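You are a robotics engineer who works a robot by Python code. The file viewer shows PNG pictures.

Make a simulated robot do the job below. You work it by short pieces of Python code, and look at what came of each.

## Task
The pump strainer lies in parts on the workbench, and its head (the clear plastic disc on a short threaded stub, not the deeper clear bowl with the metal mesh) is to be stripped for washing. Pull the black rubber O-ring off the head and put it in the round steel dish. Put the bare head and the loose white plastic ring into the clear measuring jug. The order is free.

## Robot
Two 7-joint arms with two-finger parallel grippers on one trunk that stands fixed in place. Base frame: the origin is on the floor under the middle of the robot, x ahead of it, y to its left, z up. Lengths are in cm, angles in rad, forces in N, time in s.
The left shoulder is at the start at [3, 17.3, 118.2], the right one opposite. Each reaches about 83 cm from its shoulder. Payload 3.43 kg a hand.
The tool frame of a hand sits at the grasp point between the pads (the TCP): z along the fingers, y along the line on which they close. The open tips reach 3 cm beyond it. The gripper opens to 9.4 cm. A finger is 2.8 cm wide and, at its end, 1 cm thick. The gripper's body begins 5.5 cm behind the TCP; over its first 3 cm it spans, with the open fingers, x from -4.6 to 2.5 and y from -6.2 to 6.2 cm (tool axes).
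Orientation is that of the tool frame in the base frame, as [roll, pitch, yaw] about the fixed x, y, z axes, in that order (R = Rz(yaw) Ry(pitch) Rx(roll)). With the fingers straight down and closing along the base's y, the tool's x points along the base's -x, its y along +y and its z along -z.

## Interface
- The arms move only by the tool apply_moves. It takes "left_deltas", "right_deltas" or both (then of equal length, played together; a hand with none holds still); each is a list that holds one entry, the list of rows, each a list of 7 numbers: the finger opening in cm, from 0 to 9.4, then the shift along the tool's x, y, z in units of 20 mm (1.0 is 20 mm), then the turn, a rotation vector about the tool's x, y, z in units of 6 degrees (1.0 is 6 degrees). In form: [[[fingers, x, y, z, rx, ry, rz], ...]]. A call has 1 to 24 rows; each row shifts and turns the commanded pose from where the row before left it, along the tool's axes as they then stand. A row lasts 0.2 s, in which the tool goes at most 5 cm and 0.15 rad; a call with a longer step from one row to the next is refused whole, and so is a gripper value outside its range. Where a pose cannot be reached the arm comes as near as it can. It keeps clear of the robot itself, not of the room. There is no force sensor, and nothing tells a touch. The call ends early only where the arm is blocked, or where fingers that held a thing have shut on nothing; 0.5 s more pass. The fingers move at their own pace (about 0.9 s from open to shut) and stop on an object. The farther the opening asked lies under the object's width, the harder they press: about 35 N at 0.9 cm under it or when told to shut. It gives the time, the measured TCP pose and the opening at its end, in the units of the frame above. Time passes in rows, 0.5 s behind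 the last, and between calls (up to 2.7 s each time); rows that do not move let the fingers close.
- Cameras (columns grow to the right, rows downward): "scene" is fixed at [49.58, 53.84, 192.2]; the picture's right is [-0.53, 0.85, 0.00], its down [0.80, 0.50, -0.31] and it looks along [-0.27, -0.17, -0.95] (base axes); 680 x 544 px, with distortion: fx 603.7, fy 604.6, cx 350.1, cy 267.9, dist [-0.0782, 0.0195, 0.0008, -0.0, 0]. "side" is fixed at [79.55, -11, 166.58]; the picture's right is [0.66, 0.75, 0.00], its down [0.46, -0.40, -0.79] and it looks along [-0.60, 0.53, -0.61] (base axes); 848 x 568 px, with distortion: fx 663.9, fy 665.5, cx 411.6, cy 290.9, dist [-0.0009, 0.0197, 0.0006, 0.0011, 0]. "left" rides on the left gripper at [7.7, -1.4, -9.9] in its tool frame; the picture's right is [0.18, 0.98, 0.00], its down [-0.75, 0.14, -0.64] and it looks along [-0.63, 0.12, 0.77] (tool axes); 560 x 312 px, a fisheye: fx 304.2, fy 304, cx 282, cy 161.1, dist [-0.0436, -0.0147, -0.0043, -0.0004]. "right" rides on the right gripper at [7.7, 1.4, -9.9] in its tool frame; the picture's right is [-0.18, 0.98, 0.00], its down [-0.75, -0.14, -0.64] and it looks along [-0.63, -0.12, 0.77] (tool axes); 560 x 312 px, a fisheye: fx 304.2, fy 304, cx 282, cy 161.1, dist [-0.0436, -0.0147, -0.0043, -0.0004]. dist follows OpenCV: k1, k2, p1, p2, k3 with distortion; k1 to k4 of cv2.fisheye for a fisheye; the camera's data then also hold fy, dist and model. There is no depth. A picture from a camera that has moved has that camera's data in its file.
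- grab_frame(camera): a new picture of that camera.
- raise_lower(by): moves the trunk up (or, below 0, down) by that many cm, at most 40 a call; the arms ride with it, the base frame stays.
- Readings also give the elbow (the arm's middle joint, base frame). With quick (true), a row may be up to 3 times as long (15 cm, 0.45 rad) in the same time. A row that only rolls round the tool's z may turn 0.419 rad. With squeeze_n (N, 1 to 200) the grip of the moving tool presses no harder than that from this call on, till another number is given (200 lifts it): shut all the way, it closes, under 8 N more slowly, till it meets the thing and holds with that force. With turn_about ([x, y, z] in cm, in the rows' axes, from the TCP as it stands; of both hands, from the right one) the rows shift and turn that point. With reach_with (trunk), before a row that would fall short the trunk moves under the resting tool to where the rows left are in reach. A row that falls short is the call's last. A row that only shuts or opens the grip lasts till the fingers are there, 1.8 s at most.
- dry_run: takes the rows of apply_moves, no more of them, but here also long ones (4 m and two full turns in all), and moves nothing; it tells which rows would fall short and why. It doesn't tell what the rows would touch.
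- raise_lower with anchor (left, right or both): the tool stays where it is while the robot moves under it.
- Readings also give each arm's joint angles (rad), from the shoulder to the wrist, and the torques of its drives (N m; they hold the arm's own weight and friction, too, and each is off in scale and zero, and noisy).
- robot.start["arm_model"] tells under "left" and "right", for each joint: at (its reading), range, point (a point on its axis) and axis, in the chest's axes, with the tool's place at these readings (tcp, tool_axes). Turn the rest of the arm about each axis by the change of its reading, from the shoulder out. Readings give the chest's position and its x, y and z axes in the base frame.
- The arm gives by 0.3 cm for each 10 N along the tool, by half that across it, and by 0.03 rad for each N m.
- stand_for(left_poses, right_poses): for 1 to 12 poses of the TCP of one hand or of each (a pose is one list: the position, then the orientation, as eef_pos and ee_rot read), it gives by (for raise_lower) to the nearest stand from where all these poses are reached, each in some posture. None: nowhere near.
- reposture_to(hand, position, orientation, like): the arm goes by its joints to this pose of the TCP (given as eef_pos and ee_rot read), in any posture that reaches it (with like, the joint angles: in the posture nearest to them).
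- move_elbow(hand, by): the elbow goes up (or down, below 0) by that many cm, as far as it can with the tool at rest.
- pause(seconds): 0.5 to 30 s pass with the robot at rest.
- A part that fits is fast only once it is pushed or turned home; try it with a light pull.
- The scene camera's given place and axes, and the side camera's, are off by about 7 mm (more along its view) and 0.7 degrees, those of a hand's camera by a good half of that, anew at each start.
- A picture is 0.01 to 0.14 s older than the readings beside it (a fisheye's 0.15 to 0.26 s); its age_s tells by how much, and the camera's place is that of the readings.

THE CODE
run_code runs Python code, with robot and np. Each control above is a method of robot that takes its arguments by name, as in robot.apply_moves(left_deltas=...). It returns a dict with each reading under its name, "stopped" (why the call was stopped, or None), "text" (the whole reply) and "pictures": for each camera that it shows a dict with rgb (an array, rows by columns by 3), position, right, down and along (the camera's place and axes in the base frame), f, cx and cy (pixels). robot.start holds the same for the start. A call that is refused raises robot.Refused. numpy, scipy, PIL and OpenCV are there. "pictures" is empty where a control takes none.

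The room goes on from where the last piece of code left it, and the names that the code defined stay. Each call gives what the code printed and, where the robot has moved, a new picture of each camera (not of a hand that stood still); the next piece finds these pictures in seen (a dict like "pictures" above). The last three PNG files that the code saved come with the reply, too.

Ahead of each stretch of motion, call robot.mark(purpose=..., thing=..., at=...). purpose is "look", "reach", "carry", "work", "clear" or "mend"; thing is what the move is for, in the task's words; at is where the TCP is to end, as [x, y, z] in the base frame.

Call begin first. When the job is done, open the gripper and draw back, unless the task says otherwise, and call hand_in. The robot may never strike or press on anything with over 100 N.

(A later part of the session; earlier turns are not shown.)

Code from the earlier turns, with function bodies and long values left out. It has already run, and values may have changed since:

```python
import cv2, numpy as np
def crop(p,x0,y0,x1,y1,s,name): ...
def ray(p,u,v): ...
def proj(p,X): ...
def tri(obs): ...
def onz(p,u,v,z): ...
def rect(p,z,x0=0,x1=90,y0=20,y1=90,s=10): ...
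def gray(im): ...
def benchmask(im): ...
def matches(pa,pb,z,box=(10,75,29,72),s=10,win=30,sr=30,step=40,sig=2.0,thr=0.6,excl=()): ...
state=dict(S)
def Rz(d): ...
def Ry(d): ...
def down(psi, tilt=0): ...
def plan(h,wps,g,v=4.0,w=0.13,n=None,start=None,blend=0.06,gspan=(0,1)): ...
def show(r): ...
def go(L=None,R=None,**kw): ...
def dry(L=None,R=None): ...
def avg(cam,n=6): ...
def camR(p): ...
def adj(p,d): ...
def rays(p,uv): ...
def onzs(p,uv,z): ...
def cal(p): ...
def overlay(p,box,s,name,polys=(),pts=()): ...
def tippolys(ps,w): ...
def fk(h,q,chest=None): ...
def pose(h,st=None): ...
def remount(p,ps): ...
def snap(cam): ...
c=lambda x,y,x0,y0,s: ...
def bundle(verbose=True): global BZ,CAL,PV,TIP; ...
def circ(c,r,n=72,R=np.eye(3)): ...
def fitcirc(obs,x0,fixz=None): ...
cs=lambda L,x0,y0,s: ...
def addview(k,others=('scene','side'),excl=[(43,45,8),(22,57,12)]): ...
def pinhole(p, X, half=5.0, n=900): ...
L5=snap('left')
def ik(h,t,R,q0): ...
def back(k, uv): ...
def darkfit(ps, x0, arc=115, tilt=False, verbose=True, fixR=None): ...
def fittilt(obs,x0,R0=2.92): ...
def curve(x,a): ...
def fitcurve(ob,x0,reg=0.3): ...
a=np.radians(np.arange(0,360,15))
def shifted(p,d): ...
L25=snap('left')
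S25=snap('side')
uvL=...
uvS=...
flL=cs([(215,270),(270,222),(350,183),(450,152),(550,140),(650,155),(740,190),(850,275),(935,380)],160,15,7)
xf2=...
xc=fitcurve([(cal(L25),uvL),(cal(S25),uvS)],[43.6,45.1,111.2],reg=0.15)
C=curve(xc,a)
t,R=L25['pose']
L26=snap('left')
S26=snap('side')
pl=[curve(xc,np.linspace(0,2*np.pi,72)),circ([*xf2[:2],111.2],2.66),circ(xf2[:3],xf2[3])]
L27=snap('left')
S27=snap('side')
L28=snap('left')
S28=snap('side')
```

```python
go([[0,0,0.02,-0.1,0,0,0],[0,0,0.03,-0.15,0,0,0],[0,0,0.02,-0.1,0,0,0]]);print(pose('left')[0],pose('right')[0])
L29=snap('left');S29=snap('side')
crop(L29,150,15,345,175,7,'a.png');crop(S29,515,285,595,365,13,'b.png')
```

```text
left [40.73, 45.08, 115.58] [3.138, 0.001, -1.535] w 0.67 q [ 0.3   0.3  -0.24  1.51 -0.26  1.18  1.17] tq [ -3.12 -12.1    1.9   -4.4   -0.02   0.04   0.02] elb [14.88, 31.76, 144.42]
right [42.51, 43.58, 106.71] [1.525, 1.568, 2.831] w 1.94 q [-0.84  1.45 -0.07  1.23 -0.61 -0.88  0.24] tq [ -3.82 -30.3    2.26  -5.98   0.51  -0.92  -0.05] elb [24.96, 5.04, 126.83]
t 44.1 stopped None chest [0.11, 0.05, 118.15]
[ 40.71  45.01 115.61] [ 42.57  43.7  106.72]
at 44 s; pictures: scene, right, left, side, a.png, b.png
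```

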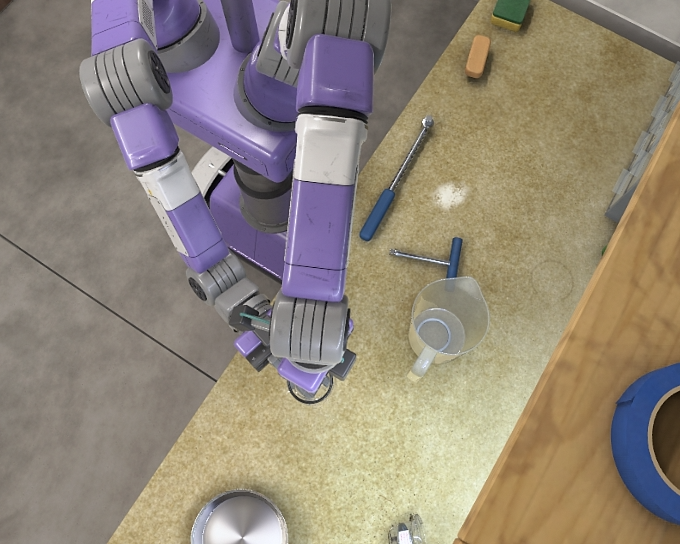

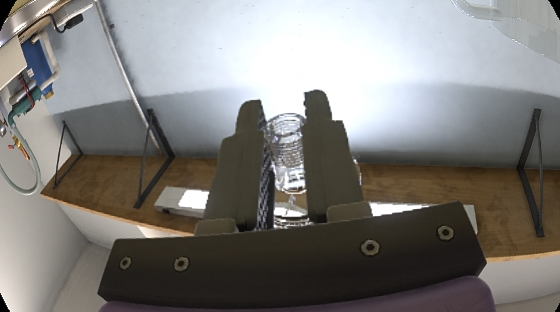

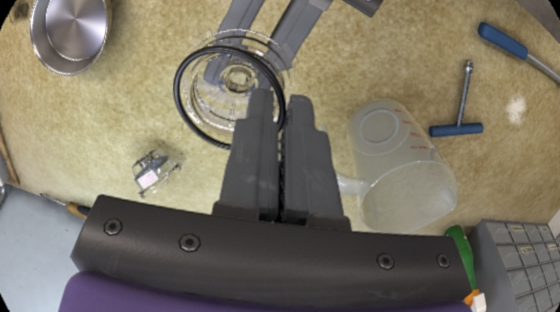

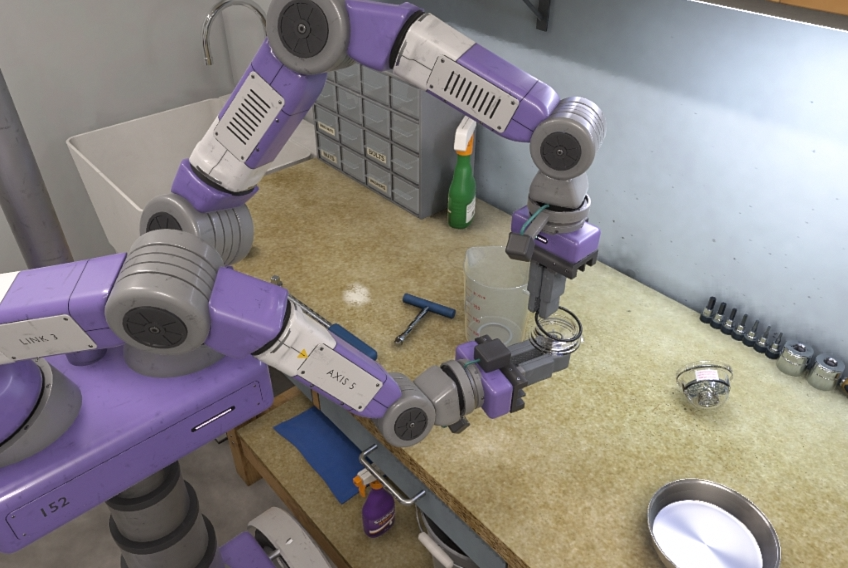

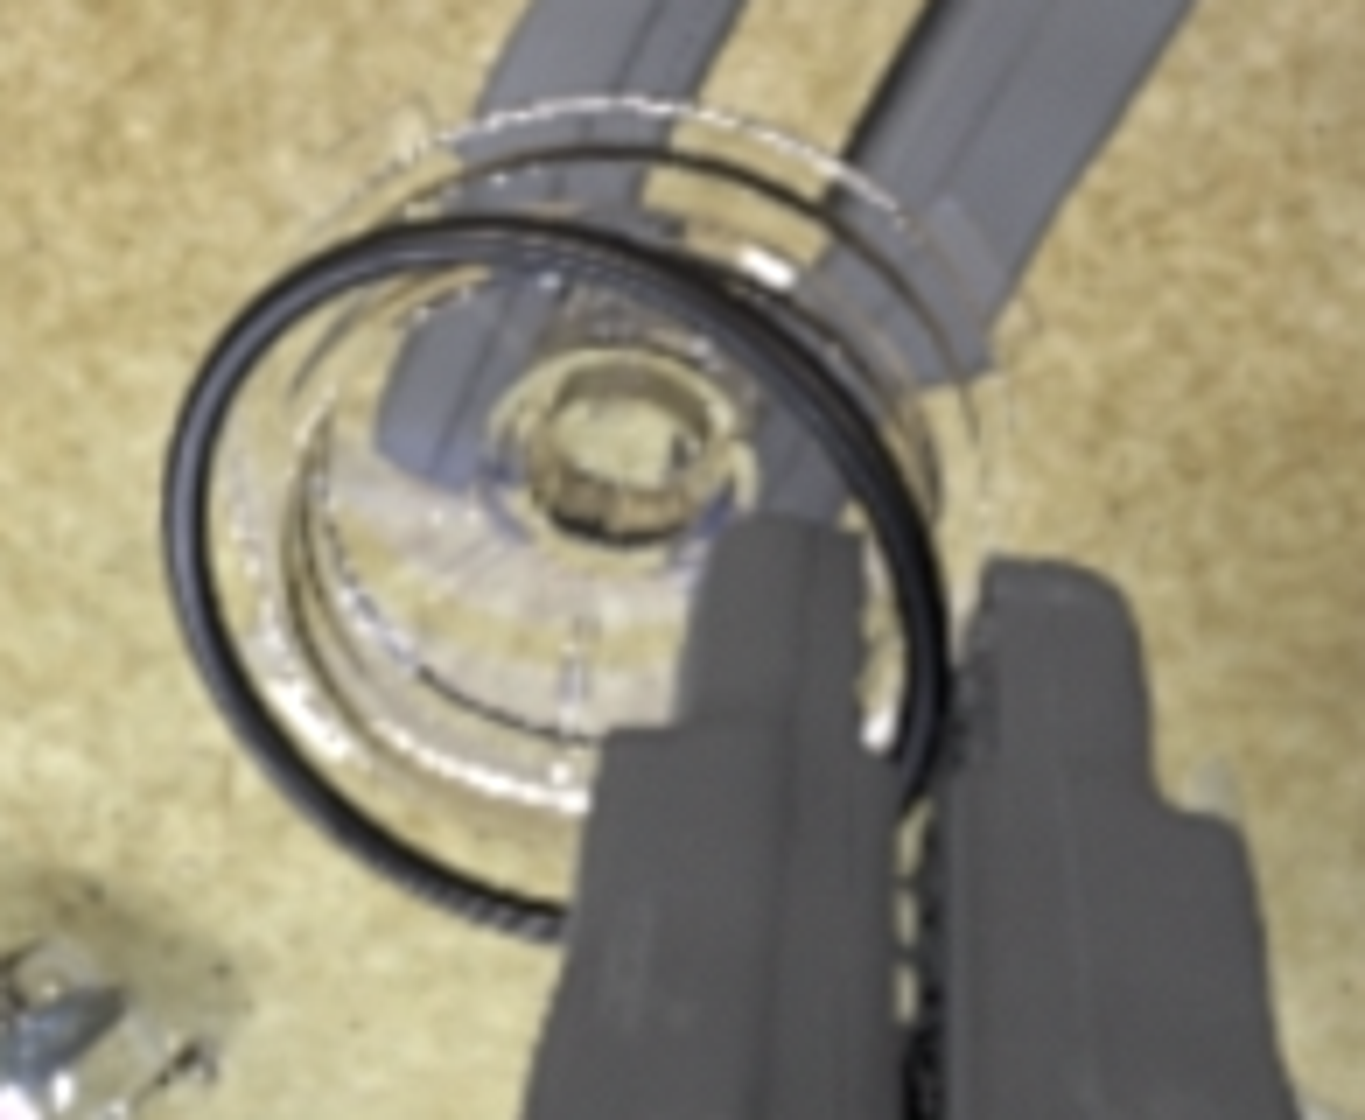

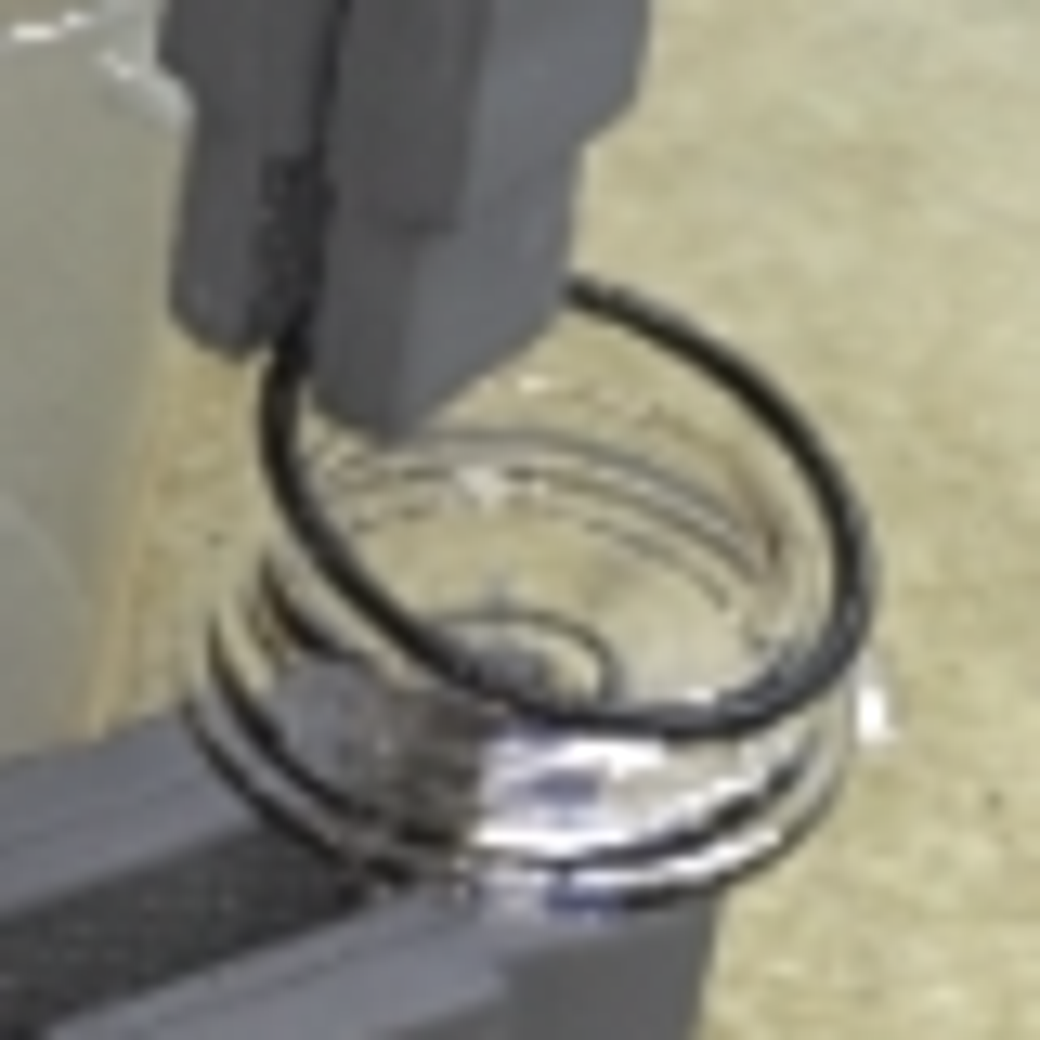

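```python
DC=fitcirc([(cal('scene'),cs([(63,860),(85,785),(140,733),(210,716),(280,735),(335,792),(353,860)],170,250,3)),
            (cal('side'),cs([(622,860),(645,795),(700,754),(760,744),(850,765),(940,822),(1000,895),(1022,970)],440,230,3))],[68,46,94,7.6])
uvL=cs([(555,925),(470,907),(380,862),(290,785),(215,665),(185,530),(205,410),(265,315),(360,258),(480,238),(600,250),(710,290),(810,375),(880,480),(920,590),(928,700),(910,785)],150,15,7)
uvS=cs([(282,370),(278,440),(305,520),(365,605),(440,665),(530,705),(630,725),(720,722),(800,690),(843,625),(845,540),(810,460),(750,385),(670,330),(580,293)],515,285,13)
xc=fitcurve([(cal(L29),uvL),(cal(S29),uvS)],[43.4,45.1,112.3],reg=0.3)
t,R=L29['pose'];RT=(curve(xc,a)-t)@R;rc=RT.mean(0);print('ring centre in tool',rc,RT[12],RT[0])
fing=np.array([[x,s*y,z] for s in(1,-1) for x,y,z in [(1.4,1.35,2.95),(-1.4,1.35,2.95),(1.4,.3,2.95),(-1.4,.3,2.95)]+[(sx*1.6,1.9,zz) for sx in(1,-1) for zz in np.arange(-5.5,0.6,0.5)]])
body=np.array([[x,y,-5.5] for x in(-4.6,2.5) for y in(-6.2,6.2)]+[[11,-1.4,-9]])
def lean(hd,deg): return Rz(hd)@Ry(-deg)@Rz(-hd)
for tlt in(22,26,30,34):
    Rd=lean(22,tlt)@down(100);t=np.r_[DC[:2],0]-Rd@rc;t[2]=90.5-min((fing@Rd.T)[:,2].min(),(RT@Rd.T)[:,2].min()-.17)
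    F=t+fing@Rd.T;F=F[F[:,2]<94.6];cl=(6.3+(F[:,2]-90)/4.3*0.9-np.hypot(*(F[:,:2]-DC[:2]).T)).min()
    q,e=ik('left',t,Rd,np.array(state['left_joint angles']));J_=fk('left',q)[2]
    fa=J_[4]+(J_[5]-J_[4])*np.linspace(-0.4,1,50)[:,None]
    print(tlt,t,'wall',cl.round(2),'body z',(t+body@Rd.T)[:,2].min().round(1),'ring z',(t+RT@Rd.T)[:,2].min().round(2),(t+RT@Rd.T)[:,2].max().round(2),q,round(e,3))
    print('   elbow',J_[3],'j5',J_[4],'wrist',J_[5],'to head',min(np.linalg.norm(fa-X,axis=1).min() for X in circ([43,45.1,111.3],3)).round(1),'to box',np.linalg.norm(fa-[40.7,36.5,111.4],axis=1).min().round(1))
    tl,Rl=pose('left')
    dry(plan('left',[(tl+[1,0,2.5],Rl),([56,46,114],lean(22,tlt*.5)@down(96)),(t+[-0.7,0,7],Rd),(t,Rd)],0,v=3.5))
```

```text
[68.09 46.86 94.28  7.47] rms 0.071
[ 43.27  45.01 112.17   2.87  -0.01  -0.06   0.03   0.02  -0.61  -0.17
  -0.01   0.1 ] 0.02805672031925805
ring centre in tool [ 0.09 -2.58  3.42] [-0.    0.25  2.83] [ 0.19 -5.47  4.03]
22 [64.51 46.09 93.84] wall 1.0 body z 96.5 ring z 91.1 92.14 [ 0.38  1.15 -0.18  0.74 -0.17  0.72  1.36] 0.0
   elbow [ 31.52  32.21 123.22] j5 [ 40.65  36.51 122.02] wrist [ 57.39  43.22 112.85] to head 7.9 to box 9.4
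every row is in reach
26 [64.38 46.04 93.86] wall 0.79 body z 95.9 ring z 91.2 92.61 [ 0.37  1.09 -0.2   0.9  -0.17  0.56  1.38] 0.0
   elbow [ 31.06  32.29 125.17] j5 [ 40.09  36.44 123.06] wrist [ 56.04  42.67 112.28] to head 7.5 to box 9.6
every row is in reach
30 [64.26 45.99 93.86] wall 0.44 body z 95.3 ring z 91.29 93.08 [ 0.36  1.05 -0.22  1.02 -0.17  0.41  1.39] 0.0
   elbow [ 30.72  32.24 126.51] j5 [ 39.6   36.26 123.66] wrist [ 54.75  42.15 111.61] to head 6.8 to box 9.2
every row is in reach
34 [64.15 45.95 93.85] wall 0.25 body z 94.7 ring z 91.36 93.53 [ 0.34  1.03 -0.25  1.11 -0.15  0.27  1.39] 0.0
   elbow [ 30.49  32.09 127.46] j5 [ 39.18  36.02 123.96] wrist [ 53.53  41.66 110.84] to head 6.1 to box 8.5
every row is in reach
at 44 s; pictures: scene, side
```

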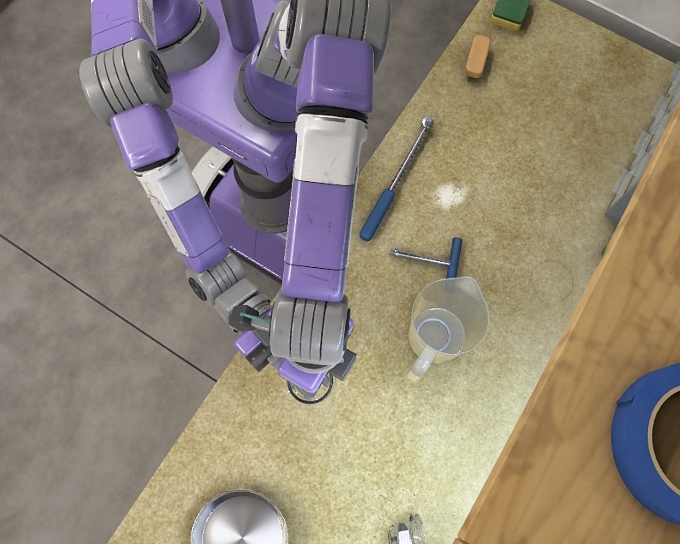

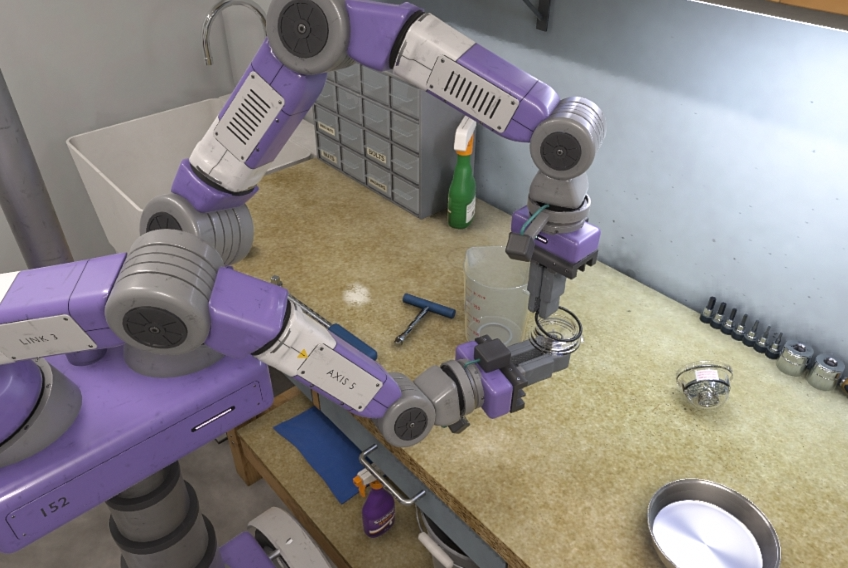

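```python
tlt=22;Rd=lean(22,tlt)@down(100);td=np.r_[DC[:2],0]-Rd@rc;td[2]=93.8
robot.mark(purpose='carry',thing='black rubber O-ring',at=[float(v) for v in td])
tl,Rl=pose('left')
go(plan('left',[(tl+[1,0,2.8],Rl),([55,46,115],lean(22,tlt*.5)@down(96)),(td+[-0.3,0,6],Rd)],0,v=3.0));print(pose('left')[0],pose('right')[0])
L30=snap('left');S30=snap('side')
overlay(cal(L30),(0,0,560,312),3,'a.png',[circ(DC[:3],DC[3]),circ([*DC[:2],90.15],6.3)])
q,e=ik('left',td,Rd,np.array(state['left_joint angles']));J_=fk('left',q)[2];fa=J_[4]+(J_[5]-J_[4])*np.linspace(-0.4,1,50)[:,None]
print(J_[3],'to head',min(np.linalg.norm(fa-X,axis=1).min() for X in circ([43,45.1,111.3],3)).round(1),'to box',np.linalg.norm(fa-[40.7,36.5,111.4],axis=1).min().round(1))
```

```text
left [64.03, 46.15, 99.96] [-2.764, 0.08, -1.379] w 0.67 q [ 0.34  1.03 -0.22  0.81 -0.14  0.78  1.36] tq [ -4.76 -18.21   0.73  -5.14  -0.04  -0.36   0.  ] elb [30.58, 31.83, 127.18]
right [42.52, 43.57, 106.72] [1.425, 1.568, 2.73] w 1.94 q [-0.84  1.45 -0.07  1.23 -0.61 -0.88  0.24] tq [ -4.59 -29.23   2.59  -6.37   0.41  -0.83  -0.02] elb [24.96, 5.04, 126.83]
t 47.4 stopped None chest [0.11, 0.05, 118.15]
[64.23 46.24 99.94] [ 42.57  43.7  106.72]
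[ 31.61  32.04 123.22] to head 7.9 to box 9.4
at 47 s; pictures: scene, right, left, side, a.png
```

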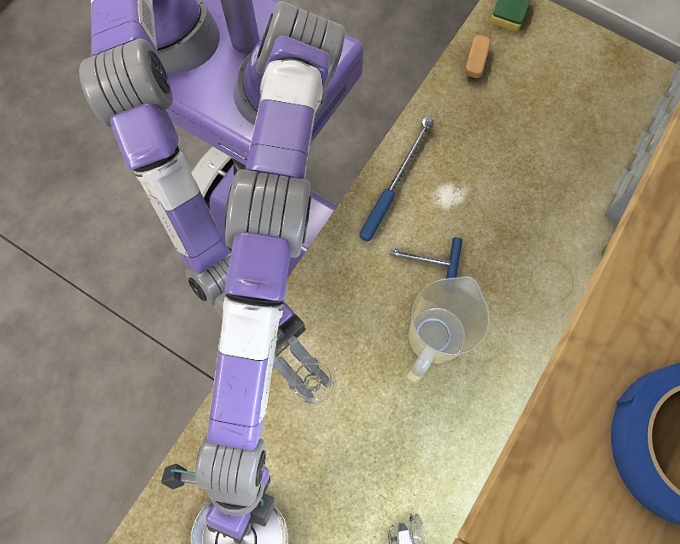

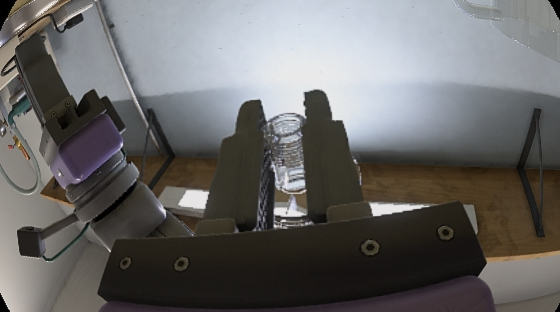

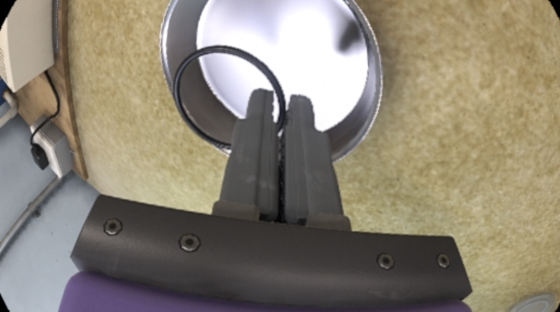

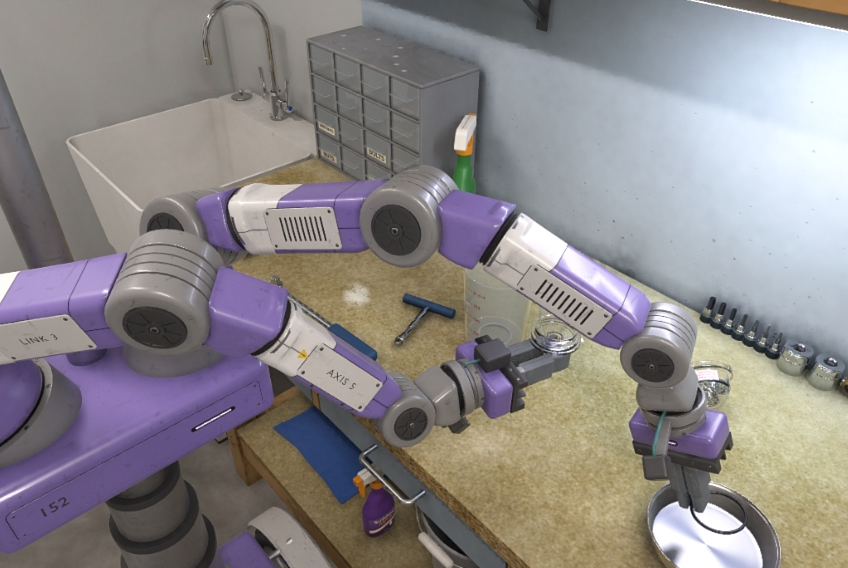

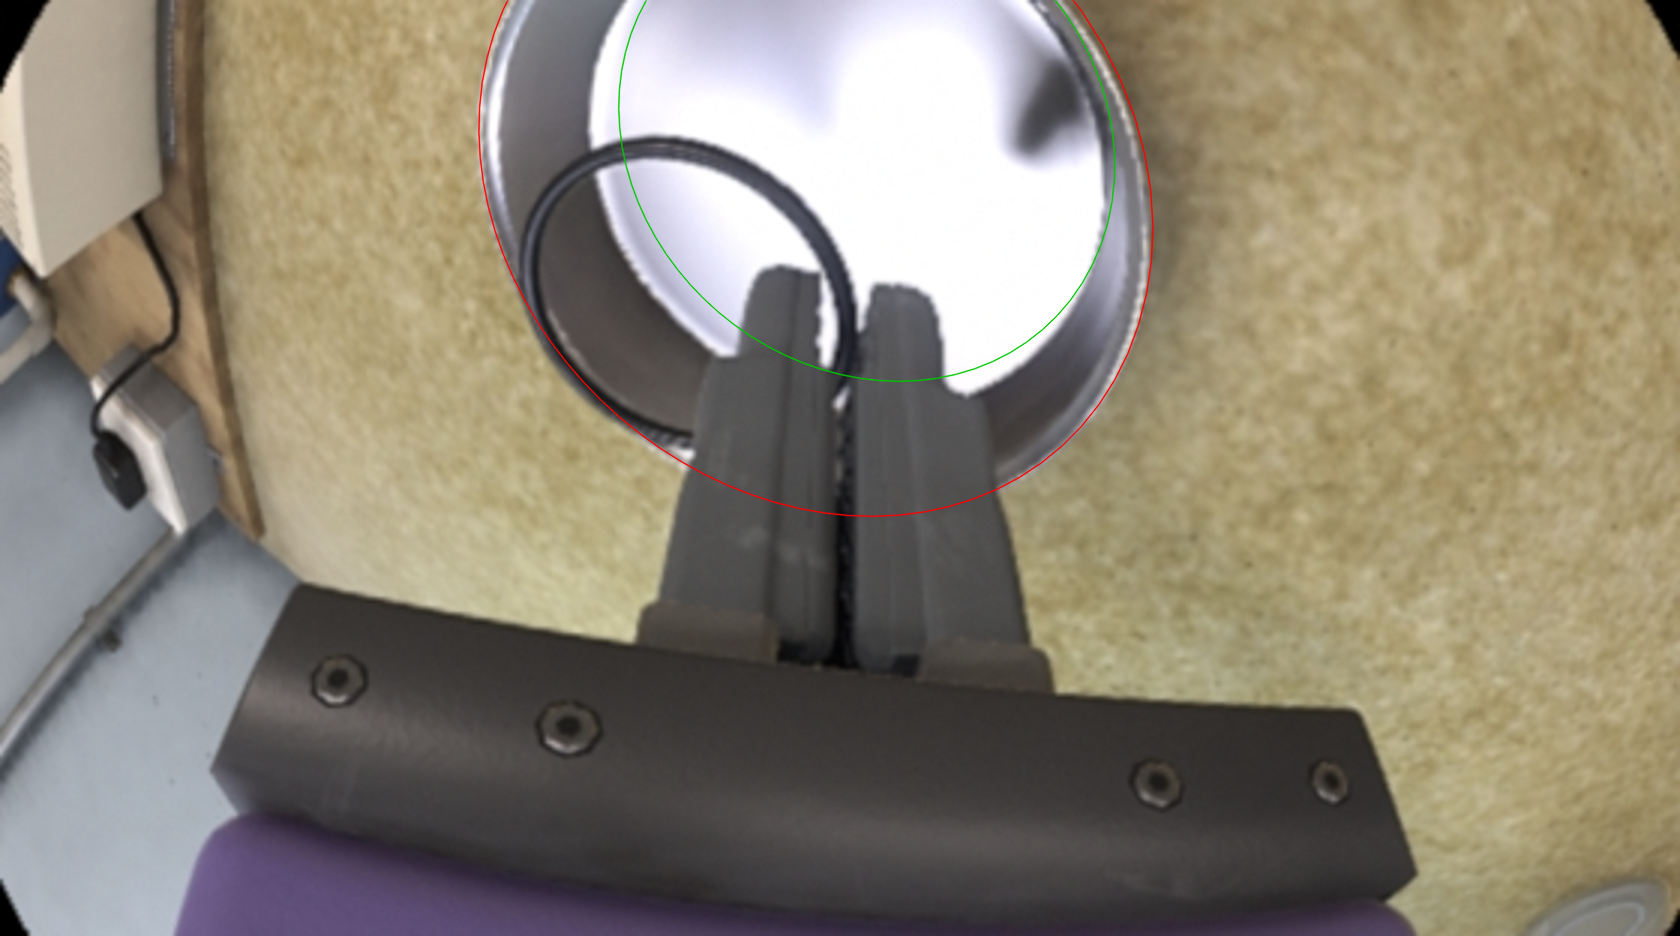

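```python
DF=fitcirc([(cal(L30),cs([(620,5),(592,80),(593,170),(625,255),(680,325),(720,355),(970,393),(1040,350),(1090,280),(1105,190),(1085,90),(1040,10)],0,0,3)),
            (cal('side'),cs([(638,895),(655,850),(700,820),(760,811),(830,825),(900,870),(950,935),(968,1000)],440,230,3))],[68,46.8,90.3,6.3])
td[2]=93.84+(max(DF[2],90.15)+0.55-90.5);td[:2]+=0.3*np.array([0.93,0.37]);print(td)
robot.mark(purpose='carry',thing='black rubber O-ring',at=[float(v) for v in td])
r=go(plan('left',[(td,Rd)],0,v=1.6));print(pose('left')[0],pose('right')[0])
if r['stopped'] is None:
    robot.mark(purpose='clear',thing='black rubber O-ring',at=[float(v) for v in td])
    go([[1.6,0,0,0,0,0,0]])
```

```text
[68.14 47.03 91.28  6.34] rms 0.055
[64.79 46.2  95.17]
left [64.5, 46.15, 95.1] [-2.767, 0.074, -1.382] w 0.67 q [ 0.37  1.14 -0.21  0.73 -0.13  0.74  1.35] tq [ -4.72 -19.26   0.42  -4.87  -0.09  -0.42  -0.01] elb [31.6, 31.56, 123.74]
right [42.52, 43.59, 106.71] [1.509, 1.568, 2.814] w 1.94 q [-0.84  1.45 -0.07  1.23 -0.61 -0.88  0.24] tq [ -4.16 -29.54   2.98  -6.29   0.48  -0.87  -0.01] elb [24.96, 5.04, 126.83]
t 48.9 stopped None chest [0.11, 0.07, 118.15]
[64.74 46.1  95.19] [ 42.57  43.72 106.72]
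left [64.5, 46.13, 95.11] [-2.767, 0.074, -1.382] w 1.56 q [ 0.37  1.14 -0.21  0.73 -0.13  0.74  1.35] tq [ -4.64 -18.9    0.96  -4.87   0.    -0.37  -0.03] elb [31.6, 31.56, 123.74]
right [42.52, 43.58, 106.71] [1.496, 1.567, 2.799] w 1.94 q [-0.84  1.45 -0.07  1.23 -0.61 -0.88  0.24] tq [ -4.   -30.05   2.79  -6.04   0.5   -0.78  -0.03] elb [24.96, 5.04, 126.83]
t 49.6 stopped None chest [0.11, 0.06, 118.15]
at 50 s; pictures: scene, right, left, side
```

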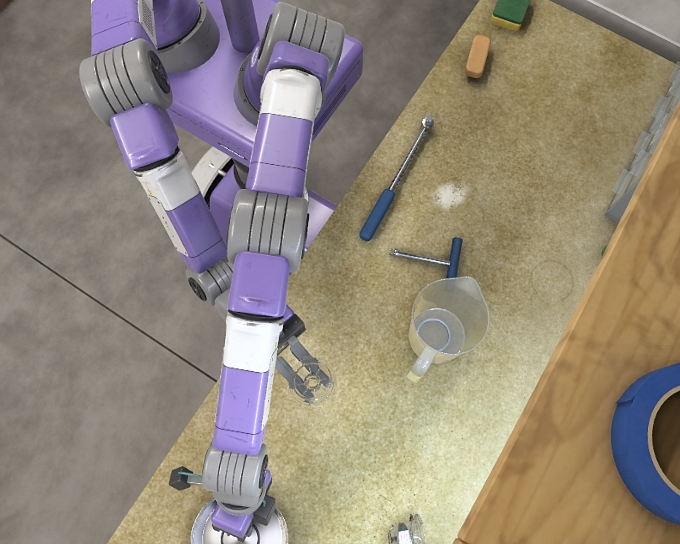

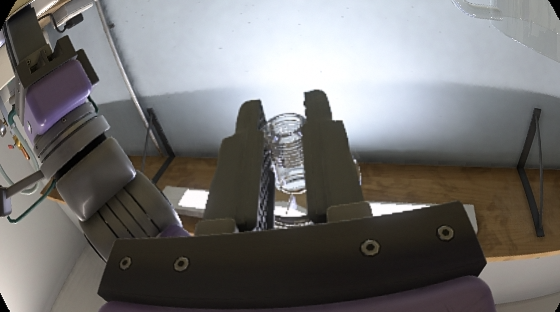

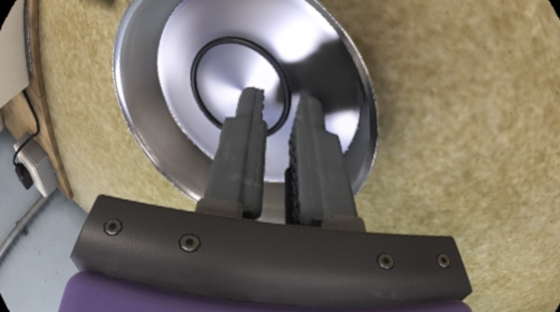

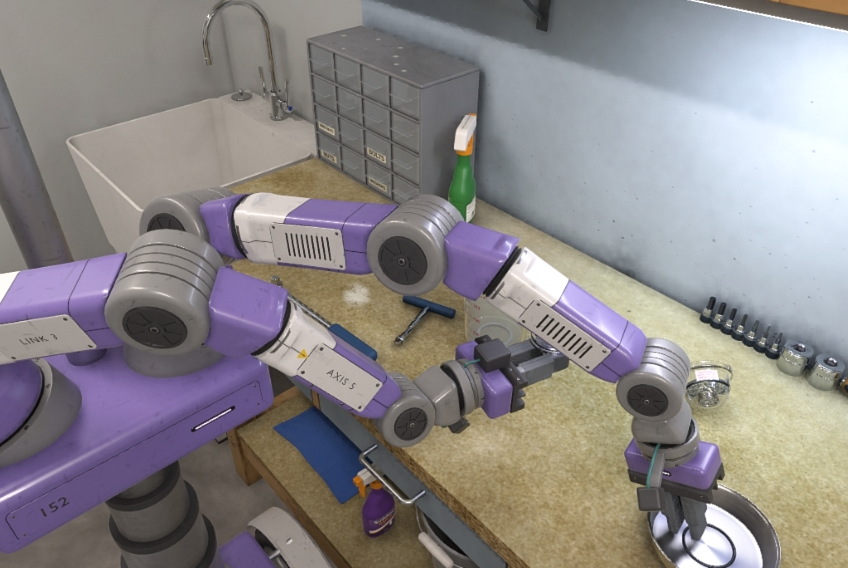

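```python
Rh=down(90);HX=np.array([43.02,45.08])
robot.mark(purpose='reach',thing='bare head',at=[HX[0],HX[1],113.6])
tl,Rl=pose('left')
rows=plan('left',[(tl+[-1.2,-0.4,8],Rl),([55,45.5,118.5],lean(22,7)@down(93)),([*HX,117.3],Rh)],(1.6,7.0),v=3.6,gspan=(0.22,0.7));dry(rows)
go(rows);print(pose('left')[0],pose('right')[0])
L31=snap('left');S31=snap('side')
pl=[circ([*HX,111.24],2.66),circ([*HX,109.45],3.27),circ([*HX,110.42],2.92)]
overlay(cal(L31),(140,0,420,200),5,'a.png',pl);overlay(cal(S31),(505,275,605,365),11,'b.png',pl)
print('spout',tri([(cal('scene'),470,277.5),(cal('side'),468.5,248),(cal(L5),453,150)]))
JR=fitcirc([(cal('scene'),cs([(727,200),(735,155),(957,205),(945,250),(900,298),(850,313),(745,262)],170,250,3)),
            (cal('side'),cs([(185,49),(240,60),(280,90),(294,120),(280,152),(235,171),(190,175),(130,166),(90,143)],440,230,3)),
            (cal(L5),cs([(150,465),(112,395),(101,310),(118,240),(165,175),(240,125),(330,98),(420,92)],0,0,2)),
            (cal('L4'),cs([(590,8),(520,70),(475,150),(463,235),(475,310)],0,0,3))],[24,56,105,5.6])
JB=fitcirc([(cal(L5),cs([(378,105),(395,50),(450,10),(520,3),(640,100),(632,175),(470,235),(410,200)],0,0,2)),(cal('side'),cs([(160,260),(200,265),(235,290),(120,265)],440,230,3)),(cal('L4'),cs([(655,70),(680,10),(925,80),(900,160),(820,202)],0,0,3))],[23,57,90.3,4.6])
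```

```text
every row is in reach
left [43.0, 44.9, 117.31] [-3.14, 0.0, -1.574] w 6.99 q [ 0.3   0.36 -0.21  1.38 -0.25  1.26  1.14] tq [ -3.43 -12.07   1.49  -4.71  -0.1   -0.05  -0.02] elb [16.68, 32.11, 143.77]
right [42.49, 43.58, 106.71] [1.49, 1.567, 2.797] w 1.94 q [-0.84  1.45 -0.07  1.23 -0.61 -0.88  0.24] tq [ -4.31 -30.81   2.83  -6.25   0.61  -0.82  -0.02] elb [24.96, 5.04, 126.83]
t 52.6 stopped None chest [0.08, 0.06, 118.17]
[ 43.12  45.01 117.36] [ 42.54  43.71 106.74]
spout (array([ 16.22,  56.64, 104.78]), [0.08, 0.07, 0.14])
[ 23.16  56.96 104.55   5.87] rms 0.072
[23.16 57.   90.51  4.57] rms 0.085
at 53 s; pictures: scene, left, side, a.png, b.png
```

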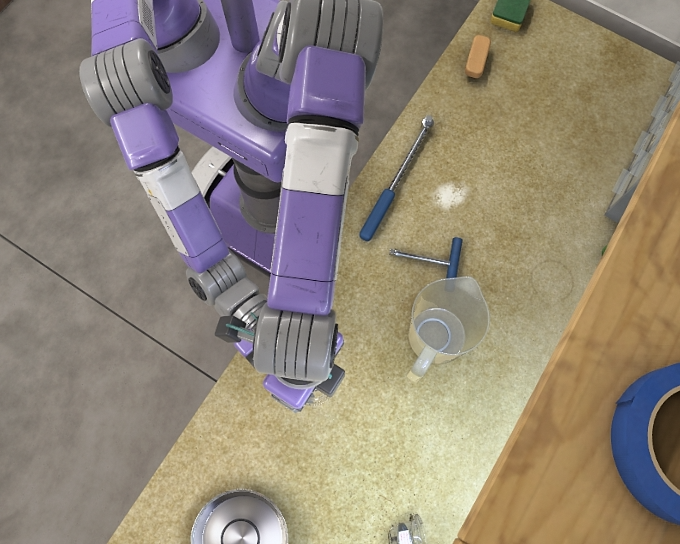

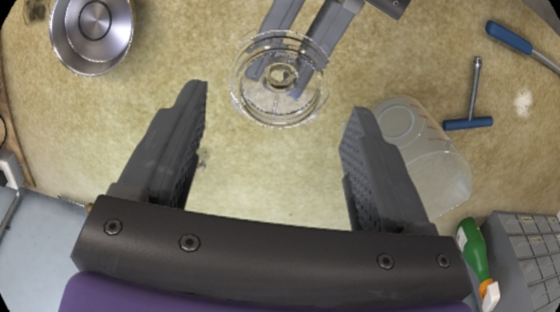

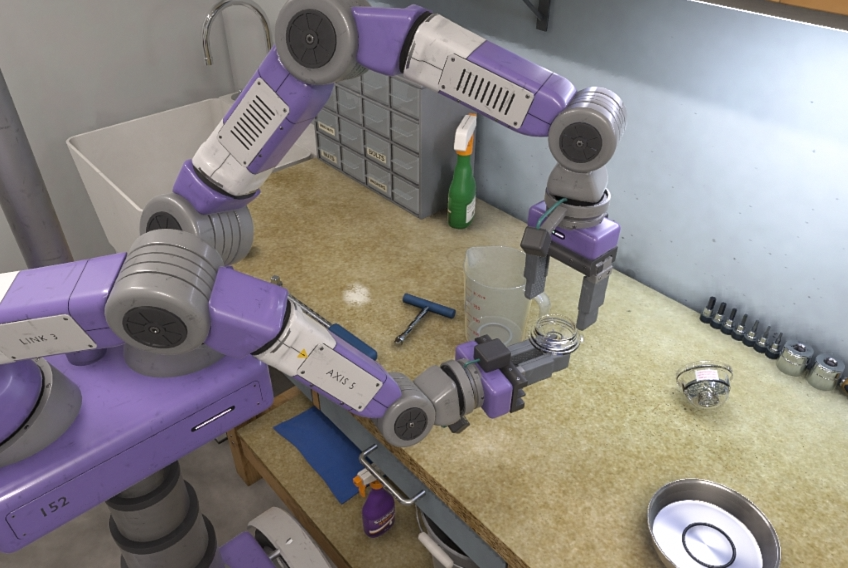

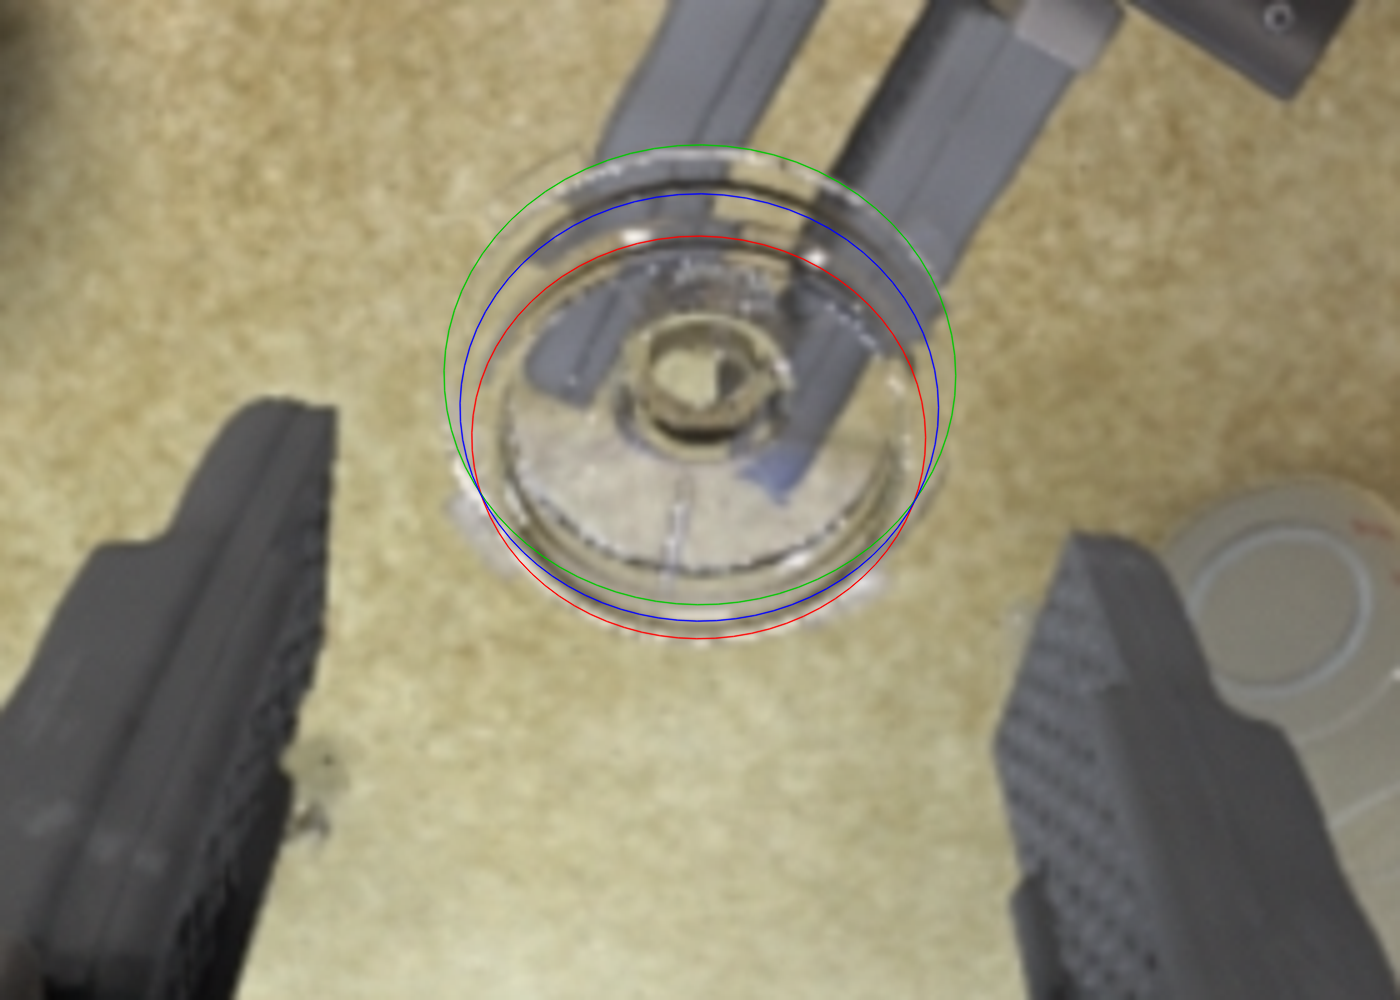

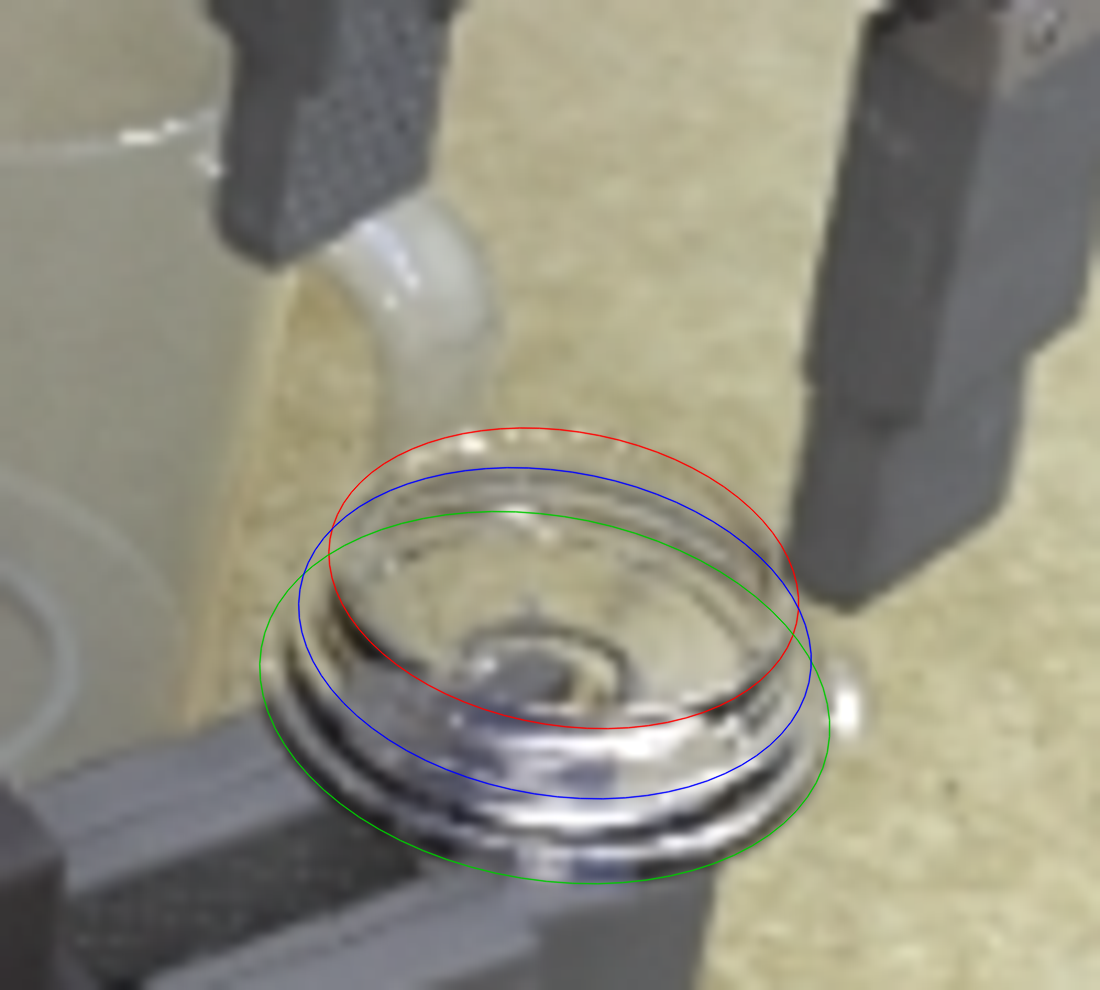

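```python
robot.mark(purpose='reach',thing='bare head',at=[HX[0],HX[1],113.4])
go(plan('left',[([*HX,113.4],Rh)],7.0,v=1.4)+[[0,0,0,0,0,0,0]],squeeze_n=20);print(pose('left')[0],pose('right')[0])
L32=snap('left');S32=snap('side')
overlay(cal(L32),(140,0,420,200),5,'a.png',pl);overlay(cal(S32),(505,275,605,365),11,'b.png',pl)
```

```text
left [42.88, 45.14, 113.28] [3.141, -0.002, -1.574] w 5.9 q [ 0.32  0.39 -0.22  1.45 -0.24  1.14  1.13] tq [ -2.07 -12.87   1.14  -4.61  -0.24   0.15  -0.07] elb [17.43, 32.25, 142.79]
right [42.49, 43.58, 106.71] [1.243, 1.569, 2.551] w 1.94 q [-0.84  1.45 -0.07  1.23 -0.61 -0.88  0.24] tq [ -3.25 -30.37   1.99  -6.72   0.98  -0.72   0.  ] elb [24.96, 5.04, 126.83]
t 55.0 stopped None chest [0.11, 0.05, 118.17]
[ 42.97  45.24 113.24] [ 42.57  43.7  106.74]
at 55 s; pictures: scene, right, left, side, a.png, b.png
```

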